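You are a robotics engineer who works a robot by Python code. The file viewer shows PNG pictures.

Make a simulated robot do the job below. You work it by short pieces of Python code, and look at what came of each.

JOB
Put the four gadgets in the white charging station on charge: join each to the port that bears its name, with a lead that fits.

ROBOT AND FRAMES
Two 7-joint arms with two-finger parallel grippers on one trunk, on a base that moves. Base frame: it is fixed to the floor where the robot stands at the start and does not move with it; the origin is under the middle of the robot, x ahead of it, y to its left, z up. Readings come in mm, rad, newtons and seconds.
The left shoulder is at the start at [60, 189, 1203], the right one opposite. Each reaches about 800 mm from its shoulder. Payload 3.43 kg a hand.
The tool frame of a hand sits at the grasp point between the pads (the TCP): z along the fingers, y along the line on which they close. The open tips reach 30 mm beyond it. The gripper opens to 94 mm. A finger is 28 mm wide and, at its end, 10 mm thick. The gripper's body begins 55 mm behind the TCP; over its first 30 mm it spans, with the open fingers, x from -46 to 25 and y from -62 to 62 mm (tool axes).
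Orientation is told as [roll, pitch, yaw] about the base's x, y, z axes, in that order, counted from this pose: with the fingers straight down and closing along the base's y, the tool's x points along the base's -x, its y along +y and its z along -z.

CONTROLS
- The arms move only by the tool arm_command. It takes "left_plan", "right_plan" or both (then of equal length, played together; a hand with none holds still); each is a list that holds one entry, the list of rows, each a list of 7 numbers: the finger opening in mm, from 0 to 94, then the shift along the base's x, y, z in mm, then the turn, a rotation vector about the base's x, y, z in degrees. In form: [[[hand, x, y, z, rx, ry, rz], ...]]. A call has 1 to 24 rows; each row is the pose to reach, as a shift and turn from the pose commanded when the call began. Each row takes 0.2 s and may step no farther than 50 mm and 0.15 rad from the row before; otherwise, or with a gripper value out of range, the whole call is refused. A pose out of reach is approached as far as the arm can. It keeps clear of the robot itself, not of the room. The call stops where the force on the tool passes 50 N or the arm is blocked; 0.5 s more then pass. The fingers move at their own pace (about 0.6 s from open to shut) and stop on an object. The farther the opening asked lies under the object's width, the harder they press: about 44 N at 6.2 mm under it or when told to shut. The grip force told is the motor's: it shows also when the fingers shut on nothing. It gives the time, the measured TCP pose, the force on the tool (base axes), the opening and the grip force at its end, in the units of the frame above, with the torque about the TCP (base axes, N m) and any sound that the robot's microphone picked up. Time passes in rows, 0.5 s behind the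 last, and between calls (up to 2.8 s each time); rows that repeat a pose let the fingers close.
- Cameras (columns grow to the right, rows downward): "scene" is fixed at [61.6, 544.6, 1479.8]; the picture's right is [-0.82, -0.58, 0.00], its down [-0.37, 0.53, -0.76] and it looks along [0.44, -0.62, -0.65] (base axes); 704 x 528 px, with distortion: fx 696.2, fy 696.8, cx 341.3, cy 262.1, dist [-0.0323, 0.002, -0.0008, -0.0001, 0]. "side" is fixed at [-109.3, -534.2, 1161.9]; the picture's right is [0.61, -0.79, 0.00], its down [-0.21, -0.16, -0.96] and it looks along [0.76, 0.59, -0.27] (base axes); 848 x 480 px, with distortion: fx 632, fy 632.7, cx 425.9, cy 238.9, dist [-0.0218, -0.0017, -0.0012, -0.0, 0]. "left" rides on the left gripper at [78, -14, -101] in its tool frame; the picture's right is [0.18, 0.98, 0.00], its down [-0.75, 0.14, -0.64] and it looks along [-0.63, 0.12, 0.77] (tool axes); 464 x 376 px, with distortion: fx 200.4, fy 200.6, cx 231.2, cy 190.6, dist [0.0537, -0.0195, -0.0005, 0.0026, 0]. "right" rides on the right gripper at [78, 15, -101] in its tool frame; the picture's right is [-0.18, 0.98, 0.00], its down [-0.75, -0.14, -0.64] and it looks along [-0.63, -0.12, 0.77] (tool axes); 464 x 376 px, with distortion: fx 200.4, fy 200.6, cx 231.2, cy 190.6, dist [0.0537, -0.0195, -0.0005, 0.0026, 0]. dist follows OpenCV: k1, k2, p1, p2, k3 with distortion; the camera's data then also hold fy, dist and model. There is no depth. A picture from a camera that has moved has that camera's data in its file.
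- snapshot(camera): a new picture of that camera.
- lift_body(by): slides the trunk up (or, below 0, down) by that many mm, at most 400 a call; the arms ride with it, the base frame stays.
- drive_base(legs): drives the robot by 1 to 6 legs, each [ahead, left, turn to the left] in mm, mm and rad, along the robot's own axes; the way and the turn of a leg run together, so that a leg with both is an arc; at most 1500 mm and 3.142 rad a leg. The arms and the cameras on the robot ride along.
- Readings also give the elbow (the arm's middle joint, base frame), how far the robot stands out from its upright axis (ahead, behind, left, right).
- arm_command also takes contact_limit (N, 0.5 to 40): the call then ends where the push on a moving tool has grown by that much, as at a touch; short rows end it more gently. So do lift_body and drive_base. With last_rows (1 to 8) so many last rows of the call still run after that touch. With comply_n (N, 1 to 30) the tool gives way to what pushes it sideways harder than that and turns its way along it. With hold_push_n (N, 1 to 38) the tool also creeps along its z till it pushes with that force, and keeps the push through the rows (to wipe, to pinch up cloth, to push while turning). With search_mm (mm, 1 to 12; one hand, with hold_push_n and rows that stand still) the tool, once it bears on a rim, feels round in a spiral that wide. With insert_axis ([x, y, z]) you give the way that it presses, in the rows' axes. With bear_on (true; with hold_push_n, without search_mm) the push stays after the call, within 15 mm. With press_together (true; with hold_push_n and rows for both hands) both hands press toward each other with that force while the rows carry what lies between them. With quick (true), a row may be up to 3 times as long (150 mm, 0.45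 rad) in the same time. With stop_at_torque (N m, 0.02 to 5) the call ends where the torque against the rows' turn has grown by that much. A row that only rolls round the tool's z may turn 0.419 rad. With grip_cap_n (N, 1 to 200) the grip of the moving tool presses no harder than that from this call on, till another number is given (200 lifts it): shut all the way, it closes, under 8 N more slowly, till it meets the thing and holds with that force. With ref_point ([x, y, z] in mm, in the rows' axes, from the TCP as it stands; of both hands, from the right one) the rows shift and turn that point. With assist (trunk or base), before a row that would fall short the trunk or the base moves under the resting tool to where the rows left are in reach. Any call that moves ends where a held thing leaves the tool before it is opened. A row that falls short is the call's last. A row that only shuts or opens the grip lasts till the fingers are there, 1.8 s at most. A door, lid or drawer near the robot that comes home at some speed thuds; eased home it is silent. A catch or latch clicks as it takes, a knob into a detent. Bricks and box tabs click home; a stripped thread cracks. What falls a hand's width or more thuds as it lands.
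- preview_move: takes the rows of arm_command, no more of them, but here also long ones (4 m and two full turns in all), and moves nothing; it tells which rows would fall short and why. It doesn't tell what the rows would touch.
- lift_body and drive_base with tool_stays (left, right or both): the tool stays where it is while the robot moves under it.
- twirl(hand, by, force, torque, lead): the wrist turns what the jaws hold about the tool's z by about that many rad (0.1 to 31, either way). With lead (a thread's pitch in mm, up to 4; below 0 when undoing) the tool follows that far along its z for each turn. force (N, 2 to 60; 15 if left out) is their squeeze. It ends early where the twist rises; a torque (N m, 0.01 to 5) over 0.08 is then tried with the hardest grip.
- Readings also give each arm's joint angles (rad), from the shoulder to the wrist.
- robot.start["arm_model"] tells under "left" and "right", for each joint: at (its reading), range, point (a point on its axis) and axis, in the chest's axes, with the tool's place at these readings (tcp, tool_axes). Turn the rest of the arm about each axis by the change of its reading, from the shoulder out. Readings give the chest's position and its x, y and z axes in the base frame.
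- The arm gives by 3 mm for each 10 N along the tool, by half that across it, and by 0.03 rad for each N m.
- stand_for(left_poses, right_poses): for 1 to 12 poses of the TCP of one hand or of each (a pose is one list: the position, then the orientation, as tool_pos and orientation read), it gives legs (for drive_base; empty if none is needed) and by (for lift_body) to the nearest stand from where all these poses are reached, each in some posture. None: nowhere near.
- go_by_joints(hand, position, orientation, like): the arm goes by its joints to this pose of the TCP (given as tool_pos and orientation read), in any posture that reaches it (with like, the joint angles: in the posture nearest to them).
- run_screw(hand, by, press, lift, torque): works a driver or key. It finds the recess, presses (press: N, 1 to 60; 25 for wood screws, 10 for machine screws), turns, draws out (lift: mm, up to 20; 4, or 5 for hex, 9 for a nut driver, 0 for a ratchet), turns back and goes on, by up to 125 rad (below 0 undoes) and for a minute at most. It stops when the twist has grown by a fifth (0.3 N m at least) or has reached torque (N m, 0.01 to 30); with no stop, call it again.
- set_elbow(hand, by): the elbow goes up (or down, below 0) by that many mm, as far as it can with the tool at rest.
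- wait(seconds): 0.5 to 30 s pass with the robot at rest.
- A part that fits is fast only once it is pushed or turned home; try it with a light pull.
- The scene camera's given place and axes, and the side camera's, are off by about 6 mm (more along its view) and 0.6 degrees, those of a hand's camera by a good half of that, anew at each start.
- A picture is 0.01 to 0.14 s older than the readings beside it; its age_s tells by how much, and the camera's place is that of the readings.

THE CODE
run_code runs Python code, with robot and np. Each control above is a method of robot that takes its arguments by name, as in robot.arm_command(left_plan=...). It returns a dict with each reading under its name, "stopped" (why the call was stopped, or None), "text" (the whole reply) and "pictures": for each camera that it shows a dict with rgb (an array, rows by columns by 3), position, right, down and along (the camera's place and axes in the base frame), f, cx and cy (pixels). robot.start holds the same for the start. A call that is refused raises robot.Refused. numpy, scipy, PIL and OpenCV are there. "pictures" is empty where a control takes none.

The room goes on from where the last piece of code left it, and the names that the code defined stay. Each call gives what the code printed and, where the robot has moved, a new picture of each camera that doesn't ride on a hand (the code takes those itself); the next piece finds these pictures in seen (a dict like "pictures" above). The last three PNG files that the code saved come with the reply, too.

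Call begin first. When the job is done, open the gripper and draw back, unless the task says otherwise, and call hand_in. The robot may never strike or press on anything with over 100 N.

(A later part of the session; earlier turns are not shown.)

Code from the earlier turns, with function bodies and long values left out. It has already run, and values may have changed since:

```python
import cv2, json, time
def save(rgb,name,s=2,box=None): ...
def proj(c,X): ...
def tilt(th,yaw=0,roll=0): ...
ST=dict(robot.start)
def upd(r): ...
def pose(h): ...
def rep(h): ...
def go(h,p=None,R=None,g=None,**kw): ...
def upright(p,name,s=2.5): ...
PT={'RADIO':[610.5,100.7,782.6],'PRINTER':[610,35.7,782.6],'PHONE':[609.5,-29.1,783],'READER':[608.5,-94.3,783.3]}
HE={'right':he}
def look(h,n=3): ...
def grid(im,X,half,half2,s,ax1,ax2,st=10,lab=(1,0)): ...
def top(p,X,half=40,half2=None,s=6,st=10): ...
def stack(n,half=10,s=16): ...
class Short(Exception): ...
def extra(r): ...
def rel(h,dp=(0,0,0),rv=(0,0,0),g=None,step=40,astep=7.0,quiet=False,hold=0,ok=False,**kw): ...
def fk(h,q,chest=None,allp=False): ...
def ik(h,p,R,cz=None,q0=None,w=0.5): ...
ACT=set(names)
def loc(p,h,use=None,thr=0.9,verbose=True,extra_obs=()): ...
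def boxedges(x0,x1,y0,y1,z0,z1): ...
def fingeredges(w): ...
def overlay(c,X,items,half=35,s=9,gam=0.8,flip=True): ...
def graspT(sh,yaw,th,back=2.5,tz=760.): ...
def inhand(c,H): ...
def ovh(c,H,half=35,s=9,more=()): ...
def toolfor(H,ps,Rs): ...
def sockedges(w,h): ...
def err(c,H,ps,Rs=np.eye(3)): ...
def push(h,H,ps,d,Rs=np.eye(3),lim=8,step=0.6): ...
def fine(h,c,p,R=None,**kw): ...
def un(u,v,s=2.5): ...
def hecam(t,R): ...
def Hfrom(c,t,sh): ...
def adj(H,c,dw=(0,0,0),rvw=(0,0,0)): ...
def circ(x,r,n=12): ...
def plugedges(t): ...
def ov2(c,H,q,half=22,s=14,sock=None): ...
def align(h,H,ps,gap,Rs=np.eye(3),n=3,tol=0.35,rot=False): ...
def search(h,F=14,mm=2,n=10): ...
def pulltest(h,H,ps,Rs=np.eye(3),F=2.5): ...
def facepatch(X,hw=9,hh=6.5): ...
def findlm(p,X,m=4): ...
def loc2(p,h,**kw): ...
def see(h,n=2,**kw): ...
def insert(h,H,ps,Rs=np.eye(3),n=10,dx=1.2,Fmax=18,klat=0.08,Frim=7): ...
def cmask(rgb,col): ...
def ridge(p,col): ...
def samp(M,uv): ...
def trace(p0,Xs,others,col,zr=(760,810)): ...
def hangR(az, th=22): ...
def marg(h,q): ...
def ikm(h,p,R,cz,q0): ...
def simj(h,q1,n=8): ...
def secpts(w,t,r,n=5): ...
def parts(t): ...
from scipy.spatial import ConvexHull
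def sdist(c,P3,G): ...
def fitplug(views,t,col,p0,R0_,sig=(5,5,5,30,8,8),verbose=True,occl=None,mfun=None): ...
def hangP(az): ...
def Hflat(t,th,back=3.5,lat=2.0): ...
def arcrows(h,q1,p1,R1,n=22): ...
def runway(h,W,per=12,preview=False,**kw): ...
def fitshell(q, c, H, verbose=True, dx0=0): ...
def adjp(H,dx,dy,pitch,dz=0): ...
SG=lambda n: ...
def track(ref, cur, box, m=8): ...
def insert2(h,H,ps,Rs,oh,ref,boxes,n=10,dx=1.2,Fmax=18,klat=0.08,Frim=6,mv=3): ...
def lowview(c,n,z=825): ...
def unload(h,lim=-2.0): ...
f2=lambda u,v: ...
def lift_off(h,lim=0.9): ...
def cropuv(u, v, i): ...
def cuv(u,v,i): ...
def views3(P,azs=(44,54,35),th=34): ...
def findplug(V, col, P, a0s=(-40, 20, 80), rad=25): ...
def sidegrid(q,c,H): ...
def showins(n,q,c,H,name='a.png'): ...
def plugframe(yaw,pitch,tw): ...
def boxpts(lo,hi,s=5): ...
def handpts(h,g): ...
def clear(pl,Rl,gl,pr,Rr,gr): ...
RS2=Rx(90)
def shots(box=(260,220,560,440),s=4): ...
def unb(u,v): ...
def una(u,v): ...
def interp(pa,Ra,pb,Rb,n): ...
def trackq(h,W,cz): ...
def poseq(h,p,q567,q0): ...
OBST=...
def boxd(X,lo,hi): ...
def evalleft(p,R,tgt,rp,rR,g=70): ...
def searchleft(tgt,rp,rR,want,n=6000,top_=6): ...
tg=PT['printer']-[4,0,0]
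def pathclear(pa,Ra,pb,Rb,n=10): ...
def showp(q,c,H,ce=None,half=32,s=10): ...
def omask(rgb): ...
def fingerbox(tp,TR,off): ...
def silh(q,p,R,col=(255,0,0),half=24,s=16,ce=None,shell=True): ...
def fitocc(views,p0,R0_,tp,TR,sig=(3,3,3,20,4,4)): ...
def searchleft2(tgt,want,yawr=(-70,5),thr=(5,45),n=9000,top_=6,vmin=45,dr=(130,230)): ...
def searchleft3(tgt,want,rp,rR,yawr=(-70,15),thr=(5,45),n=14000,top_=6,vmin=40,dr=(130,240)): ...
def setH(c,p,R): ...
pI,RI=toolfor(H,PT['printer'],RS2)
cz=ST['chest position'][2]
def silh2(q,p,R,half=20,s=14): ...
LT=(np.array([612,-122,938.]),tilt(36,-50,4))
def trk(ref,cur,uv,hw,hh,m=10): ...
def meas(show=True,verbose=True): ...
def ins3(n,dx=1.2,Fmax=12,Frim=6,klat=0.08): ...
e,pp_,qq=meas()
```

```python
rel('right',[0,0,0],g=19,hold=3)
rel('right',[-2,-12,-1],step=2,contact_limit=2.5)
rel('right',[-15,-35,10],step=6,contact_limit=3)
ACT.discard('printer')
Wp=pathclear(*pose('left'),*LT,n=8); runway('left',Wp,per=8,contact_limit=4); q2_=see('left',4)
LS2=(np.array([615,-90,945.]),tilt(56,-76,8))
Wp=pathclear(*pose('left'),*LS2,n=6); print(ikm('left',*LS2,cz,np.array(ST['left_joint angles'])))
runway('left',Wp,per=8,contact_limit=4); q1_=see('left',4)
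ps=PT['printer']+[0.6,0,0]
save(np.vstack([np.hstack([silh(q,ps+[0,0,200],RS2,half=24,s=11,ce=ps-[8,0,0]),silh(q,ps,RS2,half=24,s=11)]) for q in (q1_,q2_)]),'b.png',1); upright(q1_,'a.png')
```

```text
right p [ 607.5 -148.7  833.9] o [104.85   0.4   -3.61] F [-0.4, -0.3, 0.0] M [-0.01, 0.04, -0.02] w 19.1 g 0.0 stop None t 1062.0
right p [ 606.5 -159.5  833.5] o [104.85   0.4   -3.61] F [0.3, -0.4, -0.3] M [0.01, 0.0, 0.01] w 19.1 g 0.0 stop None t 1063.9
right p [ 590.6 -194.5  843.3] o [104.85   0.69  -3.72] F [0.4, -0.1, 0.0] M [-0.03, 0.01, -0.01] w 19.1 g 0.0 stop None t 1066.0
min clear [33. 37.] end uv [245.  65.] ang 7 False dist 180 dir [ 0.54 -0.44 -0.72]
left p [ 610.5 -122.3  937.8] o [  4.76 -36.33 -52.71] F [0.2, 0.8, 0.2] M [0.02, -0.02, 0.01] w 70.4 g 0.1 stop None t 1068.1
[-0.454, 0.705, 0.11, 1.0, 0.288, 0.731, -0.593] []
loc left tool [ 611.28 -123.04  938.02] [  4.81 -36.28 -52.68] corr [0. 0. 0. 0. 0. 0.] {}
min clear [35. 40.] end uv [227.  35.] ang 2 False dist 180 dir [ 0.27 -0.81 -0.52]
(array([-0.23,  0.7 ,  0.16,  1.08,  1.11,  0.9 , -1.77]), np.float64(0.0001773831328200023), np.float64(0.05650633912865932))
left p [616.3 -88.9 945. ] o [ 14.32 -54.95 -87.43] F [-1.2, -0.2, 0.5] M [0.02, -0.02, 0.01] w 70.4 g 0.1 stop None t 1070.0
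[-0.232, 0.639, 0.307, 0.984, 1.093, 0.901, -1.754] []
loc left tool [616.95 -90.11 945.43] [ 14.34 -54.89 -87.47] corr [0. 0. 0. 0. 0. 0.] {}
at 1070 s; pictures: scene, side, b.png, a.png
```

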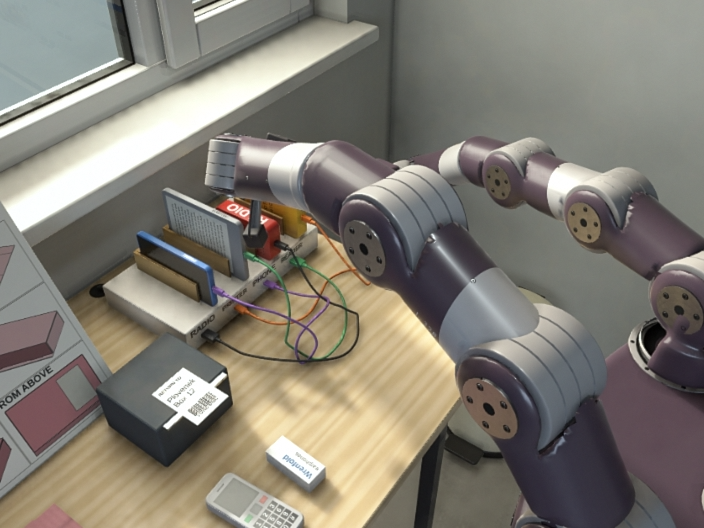

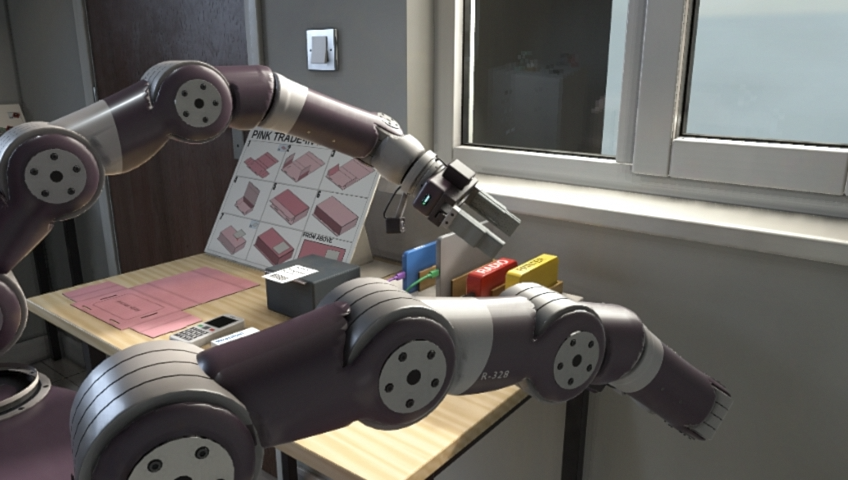

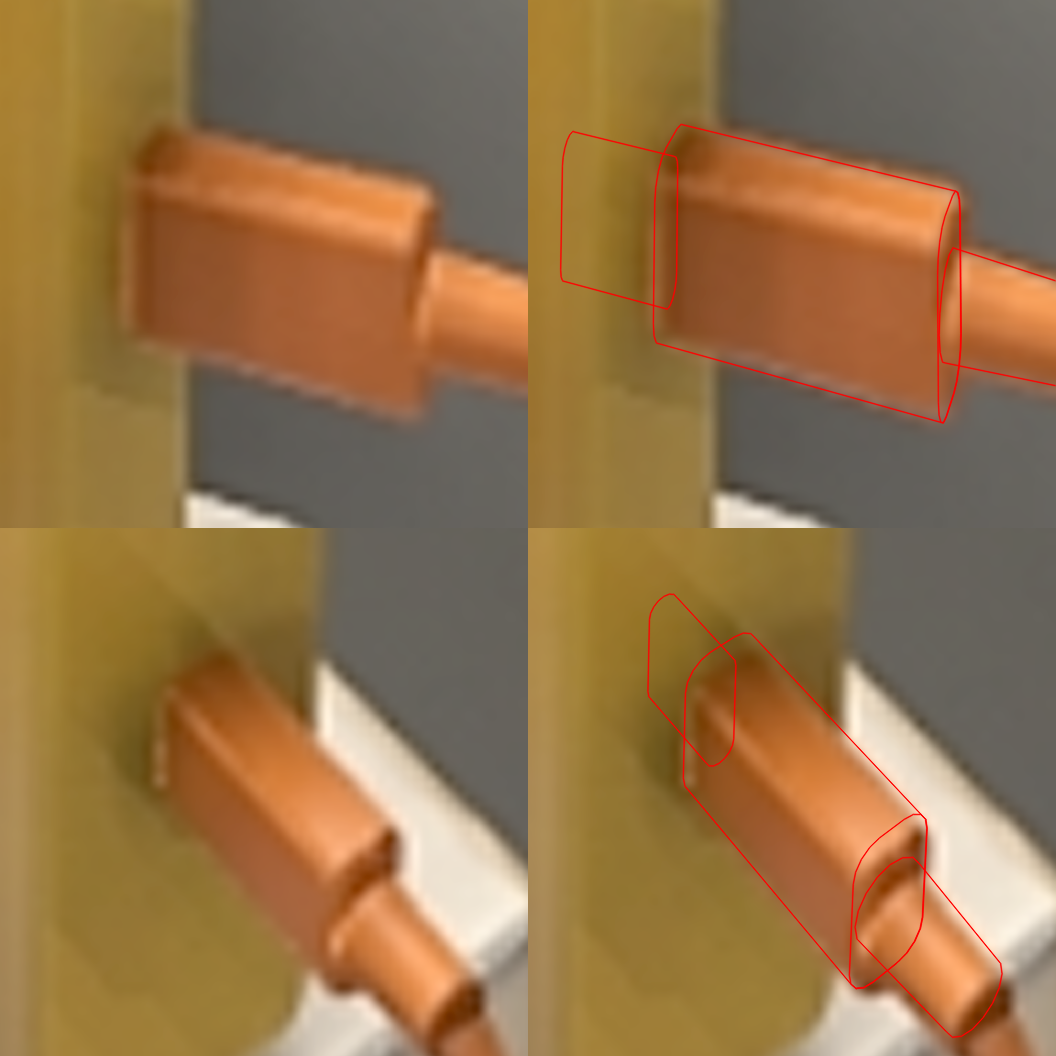

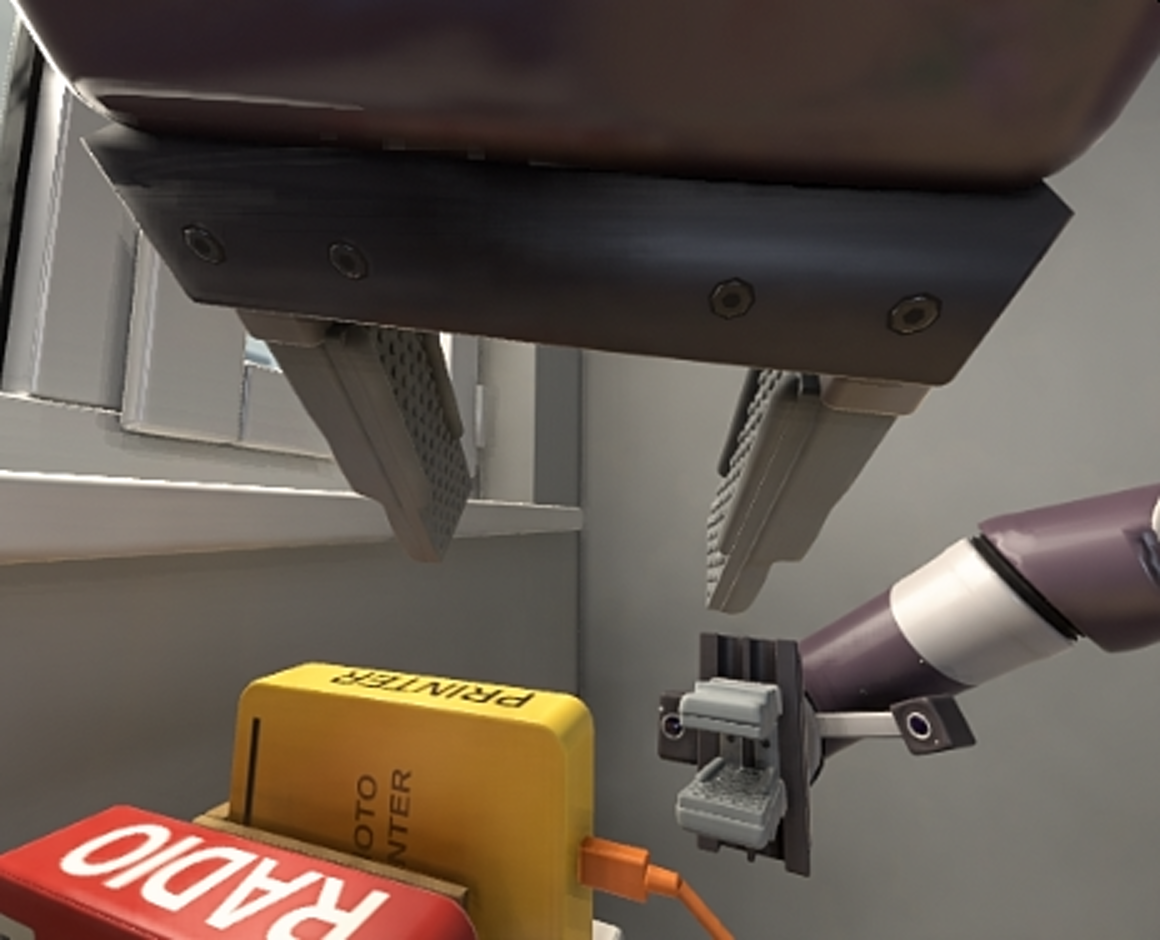

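```python
go('right',[560,-200,865],RI,g=40,step=10,contact_limit=3)
LV=(np.array([575,-10,945.]),tilt(42,-62,0))
Wp=pathclear(*pose('left'),*LV,n=6); print(ikm('left',*LV,cz,np.array(ST['left_joint angles'])))
runway('left',Wp,per=8,contact_limit=4); v1=see('left',4)
LV2=(np.array([570,75,935.]),tilt(38,-55,0))
Wp=pathclear(*pose('left'),*LV2,n=6); print(ikm('left',*LV2,cz,np.array(ST['left_joint angles'])))
runway('left',Wp,per=8,contact_limit=4); v2=see('left',4)
upright(v1,'a.png'); upright(v2,'b.png'); print(PT)
```

```text
right p [ 557.7 -199.   865.4] o [105.08   1.43  -3.84] F [0.8, 0.0, -0.2] M [0.01, 0.04, -0.01] w 40.1 g 0.0 stop None t 1072.0
min clear [ 8. 69.] end uv [220. 118.] ang 21 False dist 271 dir [ 0.43 -0.78 -0.46]
(array([-0.17,  0.38,  0.36,  1.21,  0.78,  0.85, -1.35]), np.float64(0.0006738711494812589), np.float64(0.10986982665078193))
left p [574.8 -11.9 945.3] o [ -0.06 -42.06 -62.45] F [-0.1, -0.7, -0.6] M [-0.01, -0.02, -0.02] w 70.4 g 0.1 stop None t 1076.0
[-0.171, 0.403, 0.318, 1.255, 0.798, 0.84, -1.37] []
loc left tool [574.94 -11.87 944.61] [ -0.11 -42.03 -62.37] corr [0. 0. 0. 0. 0. 0.] {}
min clear [  7. 135.] end uv [177. 148.] ang 30 True dist 337 dir [ 0.39 -0.85 -0.36]
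(array([-0.02,  0.33,  0.34,  1.34,  0.73,  0.84, -1.36]), np.float64(0.00021101420390661475), np.float64(0.11641237423389816))
left p [571.5  74.2 934.6] o [ -0.29 -37.99 -54.43] F [-0.6, -0.1, -0.6] M [-0.01, 0.02, 0.01] w 70.4 g 0.0 stop None t 1079.9
[-0.023, 0.328, 0.349, 1.346, 0.735, 0.833, -1.358] []
loc left tool [571.58  74.32 934.63] [ -0.3  -38.   -54.42] corr [ 0.02 -0.21 -0.13  0.01  0.01 -0.02] {'t2': 0.01, 't5': 0.01}
{'RADIO': array([624.45, 108.91, 779.7 ]), 'PRINTER': array([624.41,  42.81, 779.76]), 'PHONE': array([624.55, -23.3 , 779.76]), 'READER': array([624.56, -89.52, 779.7 ]), 'phone': array([626.64,  75.95, 838.84]), 'reader': array([626.74,   9.93, 856.99]), 'radio': array([626.48, -56.35, 834.01]), 'printer': array([ 626.6 , -122.41,  842.11])}
at 1080 s; pictures: scene, side, a.png, b.png
```

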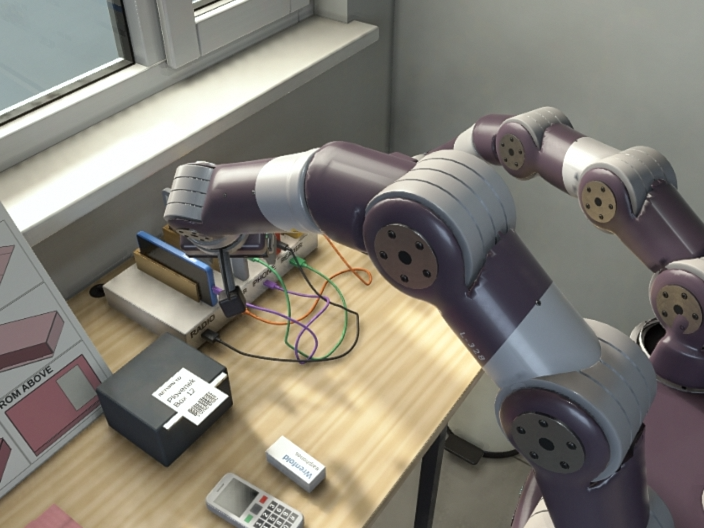

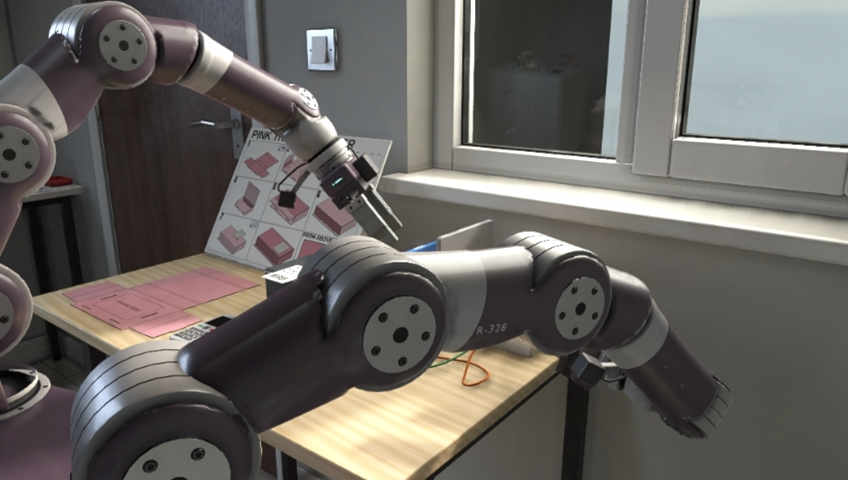

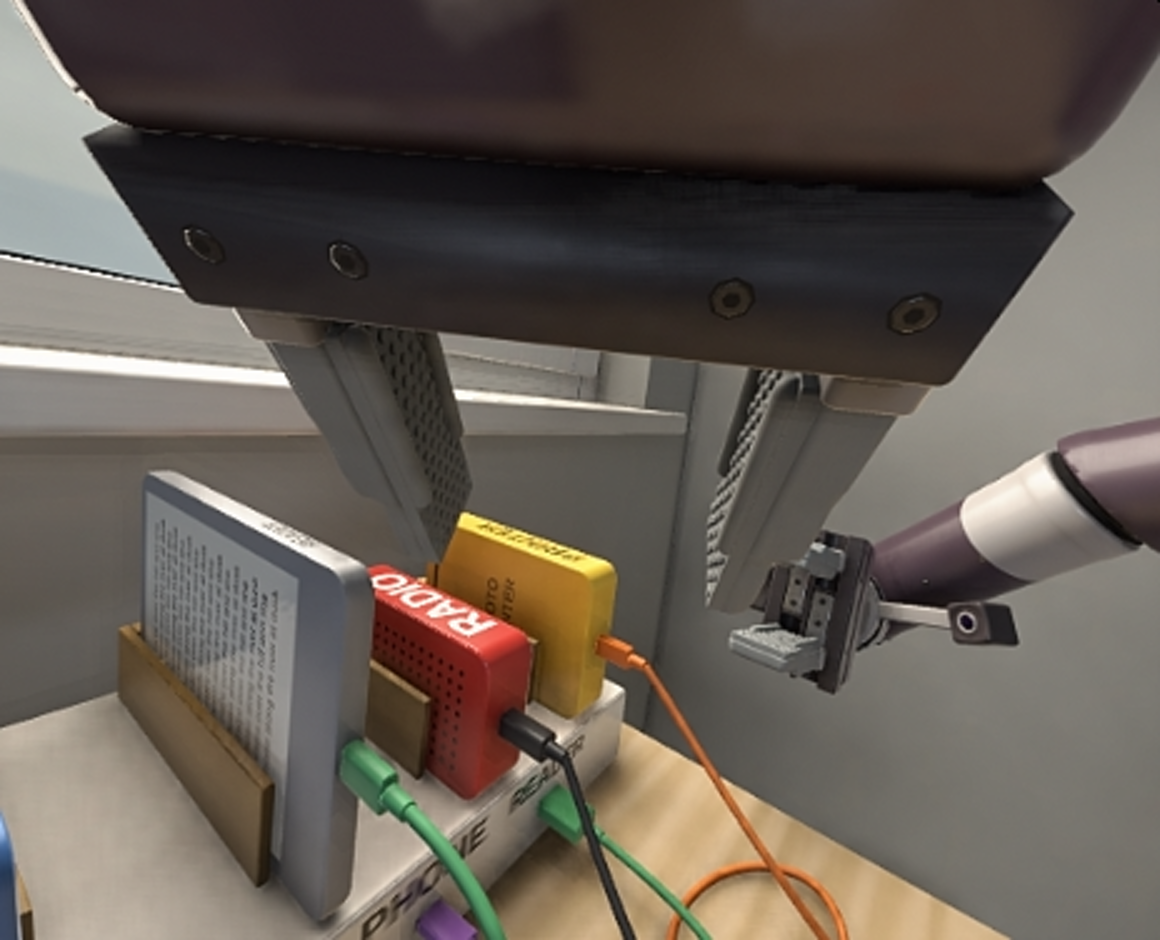

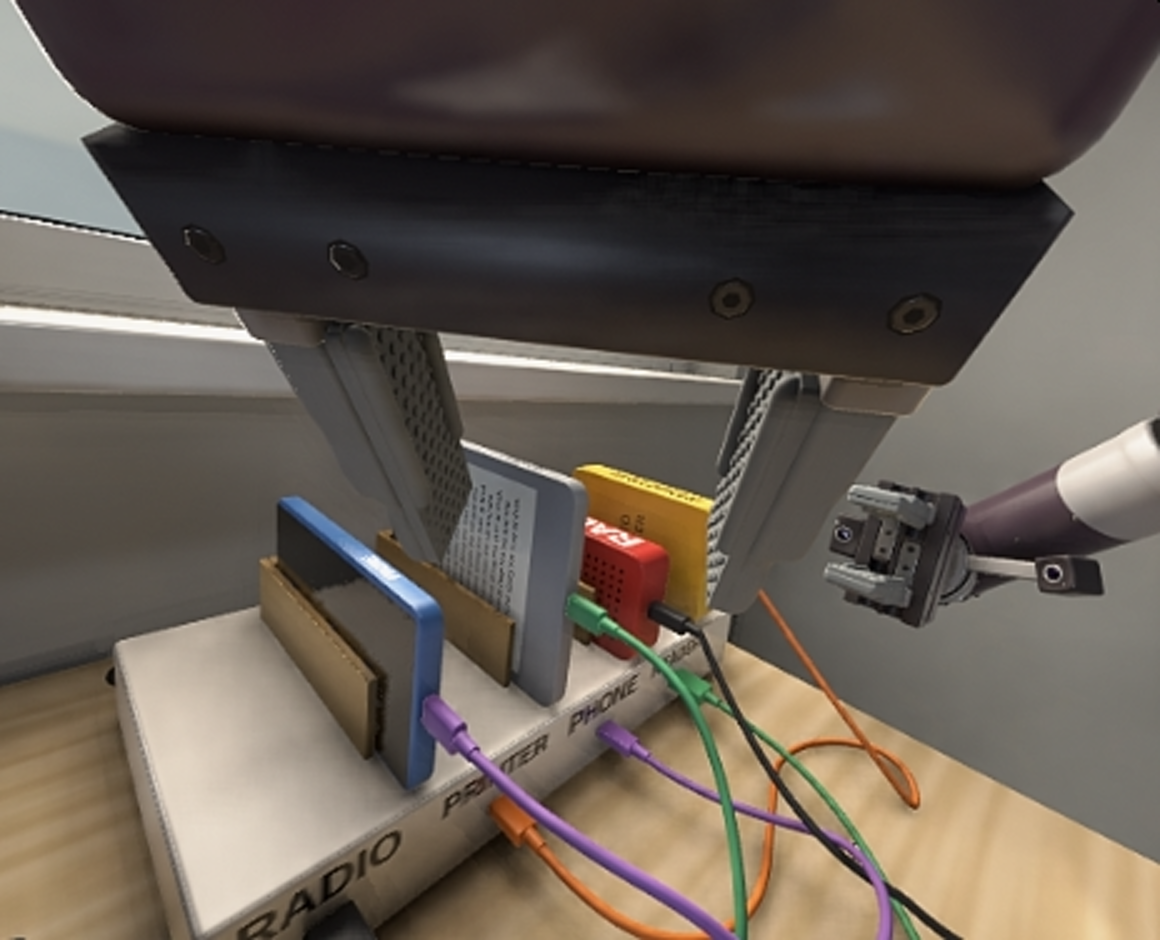

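```python
LV3=(np.array([565,125,925.]),tilt(38,-58,0))
Wp=pathclear(*pose('left'),*LV3,n=4); print(ikm('left',*LV3,cz,np.array(ST['left_joint angles'])))
runway('left',Wp,per=8,contact_limit=4); v3=see('left',4); cr=see('right',4)
def chkp(q,name,t,Rs,dx=0,half=22,s=9):
    p=PT[name]+[dx,0,0]; ce=p-[10,0,0]
    u,v=proj(q,ce); M=np.array([[s,0,-s*(u-half)],[0,s,-s*(v-half)]])
    im=cv2.warpAffine(q['rgb'],M,(2*half*s,2*half*s),flags=cv2.INTER_CUBIC); im=(255*(im/255.)**0.7).astype(np.uint8)
    uv=proj(q,p+parts(t)[0]@Rs.T); hv=(uv[ConvexHull(uv).vertices]-[u-half,v-half])*s
    cv2.polylines(im,[np.round(hv*16).astype(np.int32)],True,(255,0,0),1,cv2.LINE_AA,4)
    im=np.ascontiguousarray(im[::-1,::-1]); cv2.putText(im,name,(5,20),0,0.7,(0,255,255),2); return im
I3=np.eye(3)
save(np.vstack([np.hstack([chkp(v3,'RADIO','A',I3),chkp(v2,'PRINTER','C',I3),chkp(v2,'PHONE','C',I3),chkp(v1,'READER','A',I3)]),
 np.hstack([chkp(cr,'RADIO','A',I3),chkp(cr,'PRINTER','C',I3),chkp(cr,'PHONE','C',I3),chkp(cr,'READER','A',I3)]),
 np.hstack([chkp(v2,'phone','C',RS2,.5),chkp(v1,'reader','C',RS2,.5),chkp(v1,'radio','B',RS2,.5),chkp(v1,'printer','C',RS2,.5)])]),'b.png',1); upright(v3,'a.png')
```

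```text
min clear [ 36. 211.] end uv [172. 163.] ang 34 True dist 381 dir [ 0.34 -0.89 -0.3 ]
(array([ 0.1 ,  0.35,  0.35,  1.34,  0.76,  0.93, -1.52]), np.float64(2.8905926232487777e-05), np.float64(0.027371946591210117))
left p [562.5 125.  925.2] o [ -0.11 -38.33 -58.16] F [0.3, -0.3, 0.1] M [0.01, -0.01, 0.0] w 70.4 g 0.0 stop None t 1082.4
[0.105, 0.328, 0.374, 1.344, 0.773, 0.929, -1.55] []
loc left tool [563.69 126.04 925.84] [ -0.03 -38.36 -58.24] corr [ 0.15  0.05  0.09  0.   -0.03  0.01] {'t2': 0.0}
loc right tool [ 559.24 -200.67  865.96] [105.09   1.48  -3.83] corr [0. 0. 0. 0. 0. 0.] {}
at 1082 s; pictures: scene, side, b.png, a.png
```

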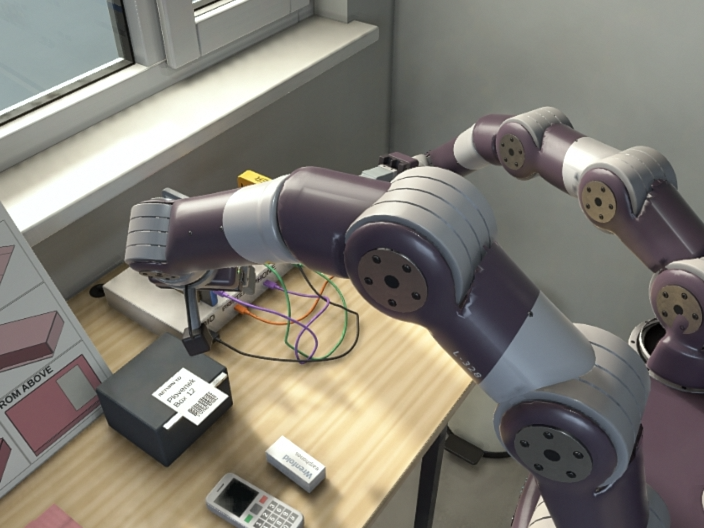

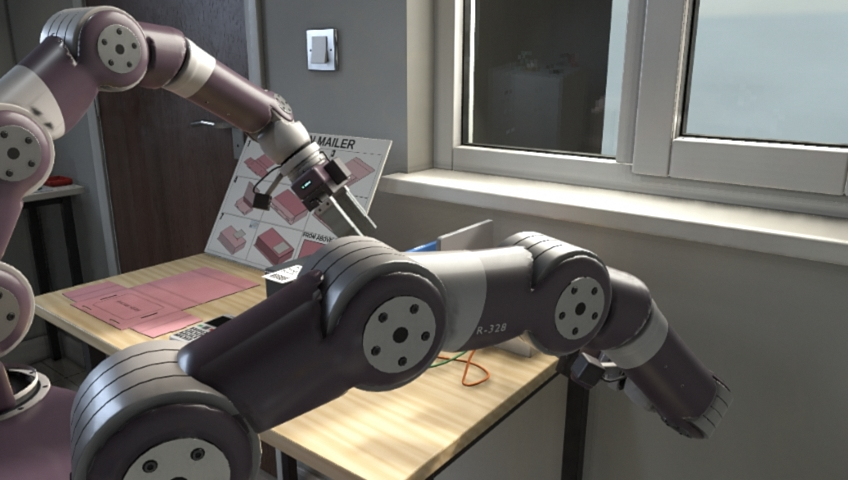

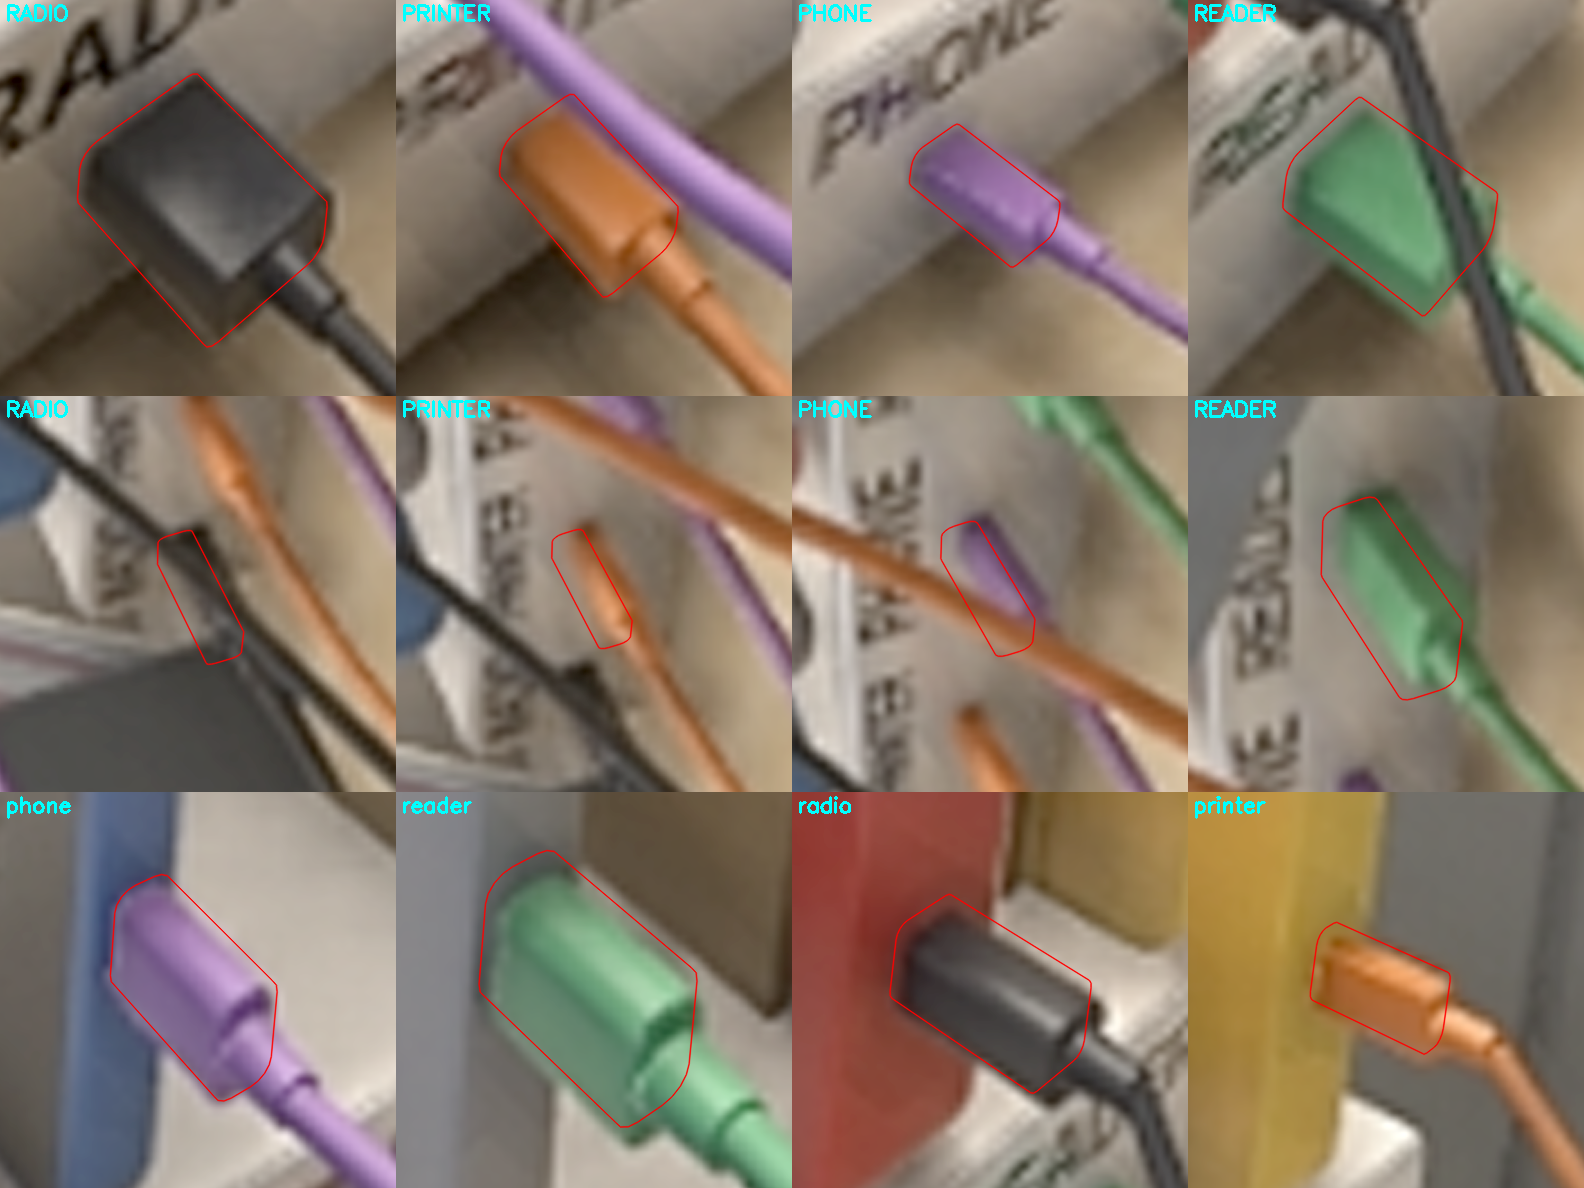

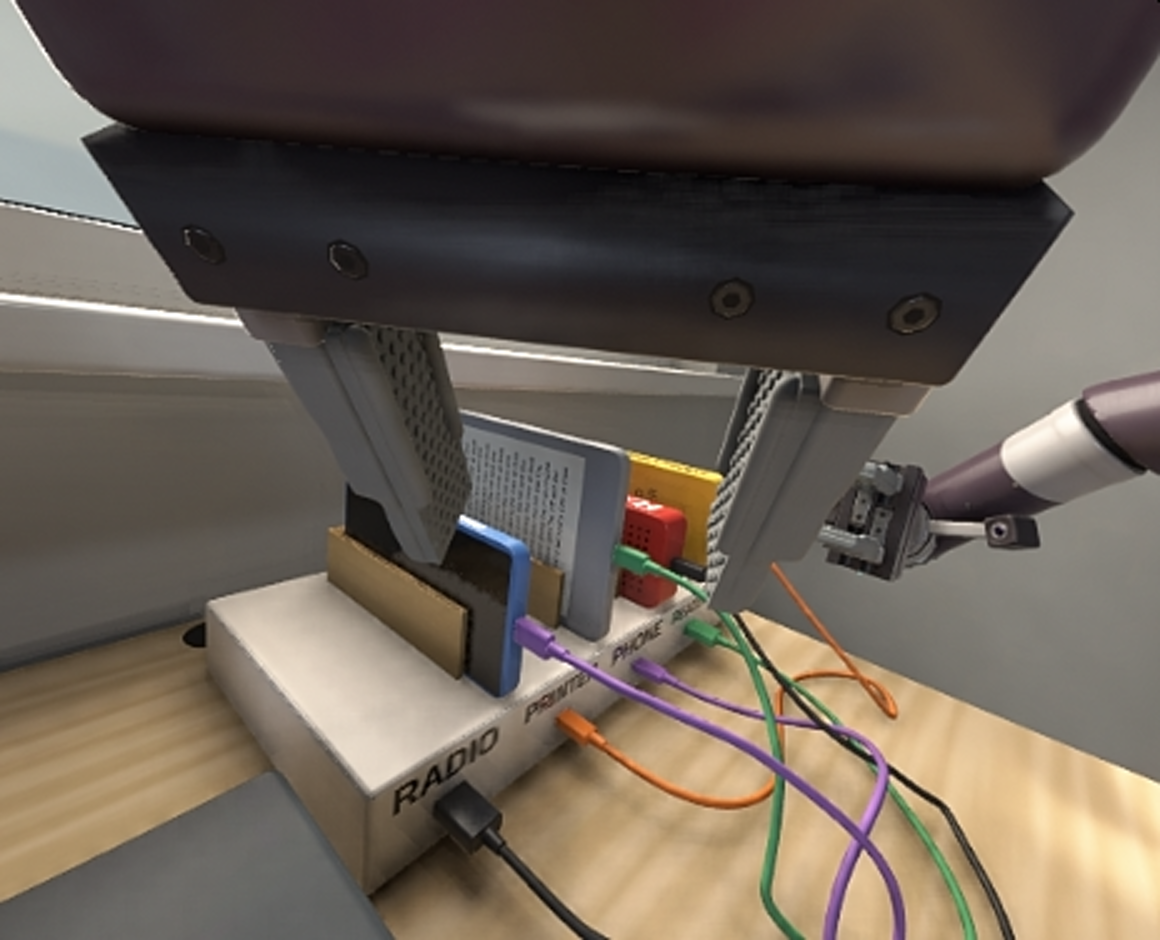

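```python
r=robot.lift_body(by=140); upd(r); print(r['stopped'],extra(r)); rep('left'); rep('right'); cz=ST['chest position'][2]; print(cz)
GV=[(np.array([628,30,975.]),tilt(50,-88,0)),(np.array([618,110,950.]),tilt(45,-86,0))]
pa,Ra=pose('left')
for g_ in GV:
    Wp=pathclear(pa,Ra,*g_,n=10); pa,Ra=g_
    q,e,m=ikm('left',*g_,cz,np.array(ST['left_joint angles'])); print(q,e,m, fk('left',q,allp=True)[2][3:].round())
    print('cam',g_[0]+g_[1]@HE['left'][0])
```

```text
None []
left p [ 563.9  126.6 1064.7] o [ -0.11 -38.33 -58.16] F [0.4, -0.3, 0.5] M [0.02, 0.01, 0.0] w 70.4 g 0.1 stop None t 1084.5
right p [ 560.2 -200.9 1004.2] o [105.08   1.43  -3.84] F [0.4, -0.1, 0.3] M [-0.03, 0.01, 0.01] w 40.1 g 0.0 stop None t 1084.5
1070.1
min clear [ 40. 170.] end uv [224.  88.] ang 13 False dist 305 dir [ 0.04 -0.89 -0.45]
[-0.05  1.03 -0.21  1.4   1.04  0.96 -2.07] 54.89034796273105 3.730349362740526e-13 [[ 336.  175. 1237.]
 [ 425.  171. 1213.]
 [ 572.  164. 1102.]
 [ 585.  114. 1055.]]
cam [609.83 149.82 979.95]
min clear [ 37. 178.] end uv [216. 137.] ang 26 False dist 373 dir [ 0.07 -0.94 -0.33]
[ 0.08  1.02 -0.21  1.46  0.94  0.96 -2.13] 50.906426864971905 2.220446049250313e-16 [[ 334.  211. 1238.]
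 [ 423.  218. 1208.]
 [ 563.  230. 1090.]
 [ 575.  185. 1038.]]
cam [595.72 228.23 965.42]
at 1085 s; pictures: scene, side
```

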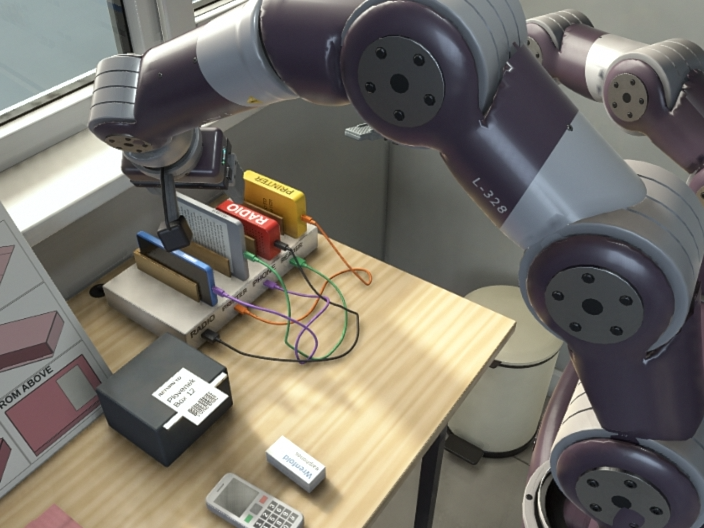

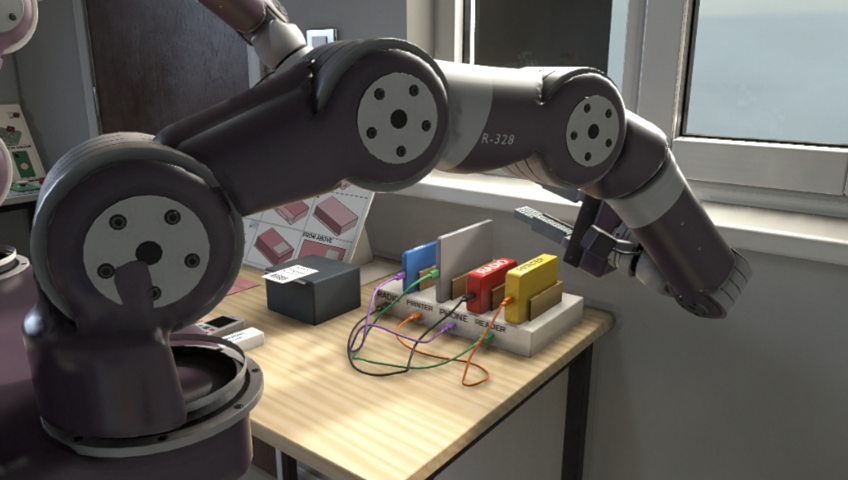

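```python
OBST.append(((625,175,761),(800,500,1060))); OBST.append(((765,-600,850),(900,600,1500)))
rp,rR=pose('right')
r6=searchleft3(PT['reader'],[0.16,-0.75,-0.62],rp,rR,yawr=(-85,-25),thr=(35,70),n=8000,dr=(140,220),top_=5)
```

```text
7
p [622.  15. 954.] t [ 40. -83.  21.] dist 172 dir [ 0.24 -0.7  -0.68] uv [203.  51.] cl 24 165 [-0.1   0.71  0.34  1.18  1.06  0.7  -2.25]
p [620.  29. 944.] t [ 43. -80.  25.] dist 172 dir [ 0.27 -0.77 -0.57] uv [195.  74.] cl 23 181 [-0.07  0.67  0.4   1.27  1.32  0.66 -2.56]
p [630.  23. 951.] t [ 37. -78.  12.] dist 178 dir [ 0.23 -0.68 -0.69] uv [209.  67.] cl 21 169 [-0.1   0.77  0.29  1.09  0.84  0.77 -1.89]
p [608.  39. 953.] t [ 36. -84.   9.] dist 197 dir [ 0.25 -0.72 -0.64] uv [238.  87.] cl 21 185 [-0.06  0.76  0.29  1.09  0.79  0.9  -1.92]
p [625.  62. 976.] t [ 44. -79.  26.] dist 214 dir [ 0.21 -0.77 -0.6 ] uv [172.  66.] cl 20 201 [-0.    0.62  0.38  1.28  1.24  0.71 -2.5 ]
at 1085 s; pictures: none, as the robot has not moved
```

```python
G1=(np.array([626,22,966.]),tilt(41,-83,22))
Wp=pathclear(*pose('left'),*G1,n=10); rp,rR=pose('right')
cl=min(evalleft(p,R,tg,rp,rR)[4] for p,R in Wp); tq=trackq('left',Wp,cz); print(cl,min(m for q,e,m in tq))
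if cl>22 and min(m for q,e,m in tq)>0.05:
    runway('left',Wp,per=10,contact_limit=4); v4=see('left',5); upright(v4,'a.png')
    save(np.vstack([np.hstack([overlay(v4,PT[n]-[8,0,0],[],20,10,gam=0.7) for n in ns]) for ns in (('reader','radio','printer'),('PRINTER','PHONE','READER'))]),'b.png',1)
```

```text
min clear [ 16. 168.] end uv [178. 118.] ang 22 False dist 297 dir [ 0.11 -0.87 -0.47]
16.32086302271623 0.06589050784142203
at 1085 s; pictures: none, as the robot has not moved
```

```python
Gm=(np.array([575,15,1040.]),tilt(40,-72,12))
Wa=pathclear(*pose('left'),*Gm,n=6); Wb_=pathclear(*Gm,*G1,n=6); Wp=Wa+Wb_
cl=min(evalleft(p,R,tg,rp,rR)[4] for p,R in Wp); tq=trackq('left',Wp,cz); print(cl,min(m for q,e,m in tq),[round(float(evalleft(p,R,tg,rp,rR)[4])) for p,R in Wp])
if cl>22 and min(m for q,e,m in tq)>0.05:
    runway('left',Wp,per=6,contact_limit=4); v4=see('left',5); upright(v4,'a.png')
    save(np.vstack([np.hstack([overlay(v4,PT[n]-[8,0,0],[],20,10,gam=0.7) for n in ns]) for ns in (('reader','radio','printer'),('PRINTER','PHONE','READER'))]),'b.png',1)
```

```text
min clear [ 36. 145.] end uv [207.  70.] ang 10 False dist 344 dir [ 0.3  -0.71 -0.64]
min clear [ 16. 145.] end uv [178. 118.] ang 22 False dist 297 dir [ 0.11 -0.87 -0.47]
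16.320863022716217 0.07216935254514112 [36, 48, 57, 68, 81, 94, 81, 68, 55, 42, 29, 16]
at 1085 s; pictures: none, as the robot has not moved
```

```python
G1=(np.array([624,10,978.]),tilt(41,-83,22))
Wb_=pathclear(*Gm,*G1,n=6); Wp=Wa+Wb_
cl=min(evalleft(p,R,tg,rp,rR)[4] for p,R in Wp); tq=trackq('left',Wp,cz); print(cl,min(m for q,e,m in tq))
if cl>22 and min(m for q,e,m in tq)>0.05:
    runway('left',Wp,per=6,contact_limit=4); v4=see('left',5); upright(v4,'a.png')
    save(np.vstack([np.hstack([overlay(v4,PT[n]-[8,0,0],[],20,10,gam=0.7) for n in ns]) for ns in (('reader','radio','printer'),('PRINTER','PHONE','READER'))]),'b.png',1)
```

```text
min clear [ 24. 142.] end uv [177. 105.] ang 19 False dist 292 dir [ 0.12 -0.84 -0.52]
24.202226452795433 0.07216935254514112
left p [ 573.4   12.2 1039.1] o [ 15.41 -38.5  -81.93] F [1.0, 0.5, 1.0] M [-0.01, -0.02, 0.02] w 70.4 g 0.0 stop None t 1089.7
[-0.138, 0.374, 0.408, 1.34, 0.874, 0.716, -1.791] []
left p [624.4   8.9 978.9] o [  27.9   -37.07 -100.61] F [0.1, -0.3, 0.9] M [-0.02, -0.03, -0.04] w 70.4 g 0.1 stop None t 1093.3
[-0.11, 0.602, 0.466, 1.098, 1.028, 0.724, -2.197] []
loc left tool [623.92   9.3  978.96] [  27.84  -37.12 -100.53] corr [0. 0. 0. 0. 0. 0.] {}
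at 1093 s; pictures: scene, side, a.png, b.png
```

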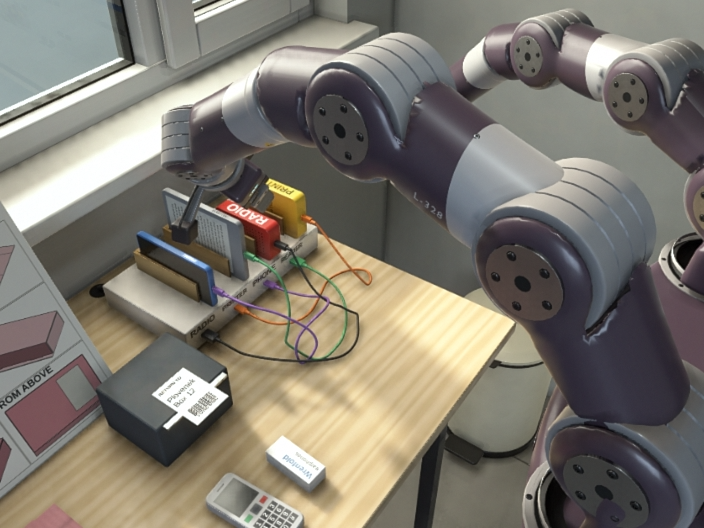

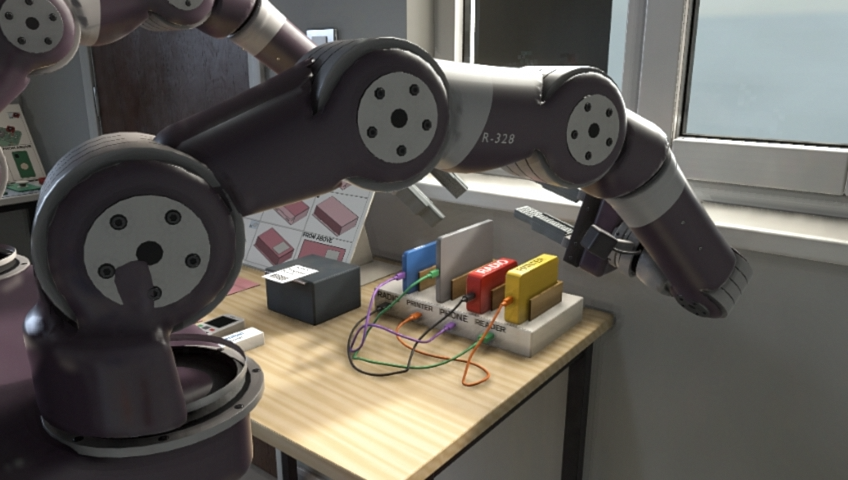

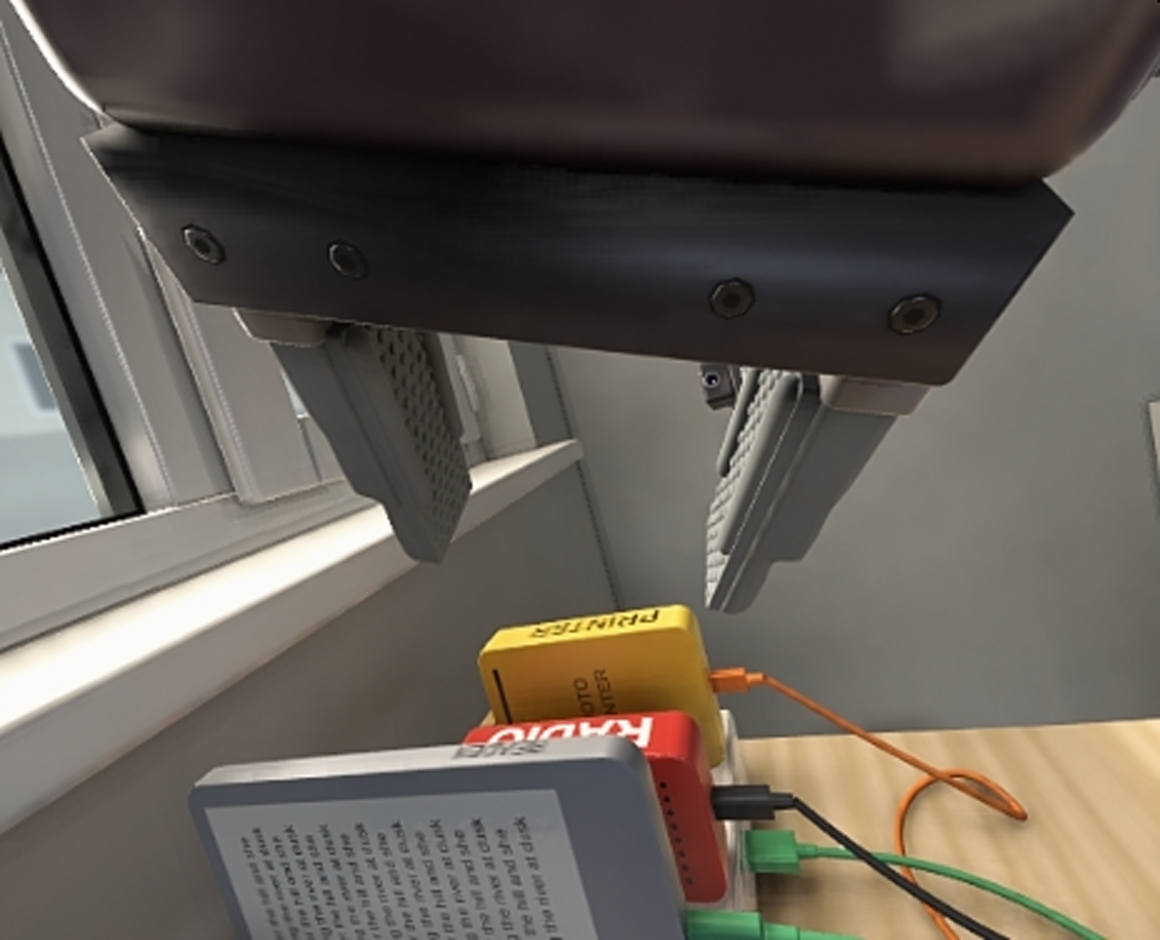

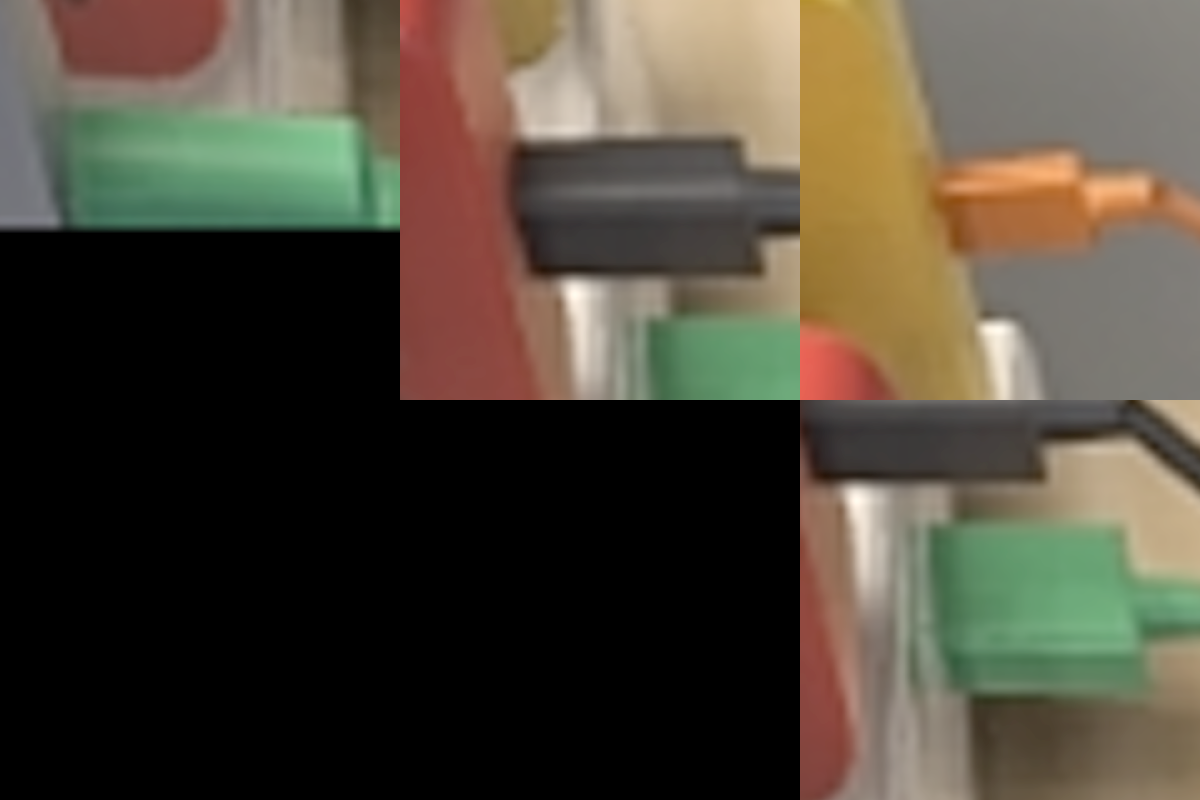

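```python
G2=(np.array([610,88,975.]),tilt(36,-80,22))
Wp=pathclear(*pose('left'),*G2,n=6)
cl=min(evalleft(p,R,tg,rp,rR)[4] for p,R in Wp); tq=trackq('left',Wp,cz); print(cl,min(m for q,e,m in tq))
if cl>20 and min(m for q,e,m in tq)>0.03:
    runway('left',Wp,per=6,contact_limit=4); v5=see('left',5); upright(v5,'a.png')
    save(np.vstack([np.hstack([overlay(v5,PT[n]-[8,0,0],[],20,10,gam=0.7) for n in ns]) for ns in (('phone','reader','radio'),('RADIO','PRINTER','PHONE'))]),'b.png',1)
```

```text
min clear [ 11. 164.] end uv [178. 146.] ang 30 True dist 362 dir [ 0.16 -0.88 -0.44]
11.475923022466223 0.23726263272395876
at 1093 s; pictures: none, as the robot has not moved
```

```python
G2=(np.array([594,84,968.]),tilt(34,-82,20))
Wp=pathclear(*pose('left'),*G2,n=6)
cl=min(evalleft(p,R,tg,rp,rR)[4] for p,R in Wp); tq=trackq('left',Wp,cz); print(cl,min(m for q,e,m in tq))
if cl>20 and min(m for q,e,m in tq)>0.03:
    runway('left',Wp,per=6,contact_limit=4); v5=see('left',5); upright(v5,'a.png')
    save(np.vstack([np.hstack([overlay(v5,PT[n]-[8,0,0],[],20,10,gam=0.7) for n in ns]) for ns in (('phone','reader','radio'),('RADIO','PRINTER','PHONE'))]),'b.png',1)
```

```text
min clear [ 23. 164.] end uv [195. 151.] ang 30 False dist 360 dir [ 0.2  -0.88 -0.44]
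23.495520764712815 0.23648241352812116
left p [594.6  84.8 965.2] o [ 24.41 -31.86 -95.51] F [-0.2, 0.5, -0.4] M [0.0, -0.02, 0.0] w 70.4 g 0.1 stop None t 1097.0
[0.007, 0.468, 0.539, 1.241, 0.949, 0.698, -2.246] []
loc left tool [594.55  84.93 965.09] [ 24.41 -31.89 -95.55] corr [0. 0. 0. 0. 0. 0.] {}
at 1097 s; pictures: scene, side, a.png, b.png
```

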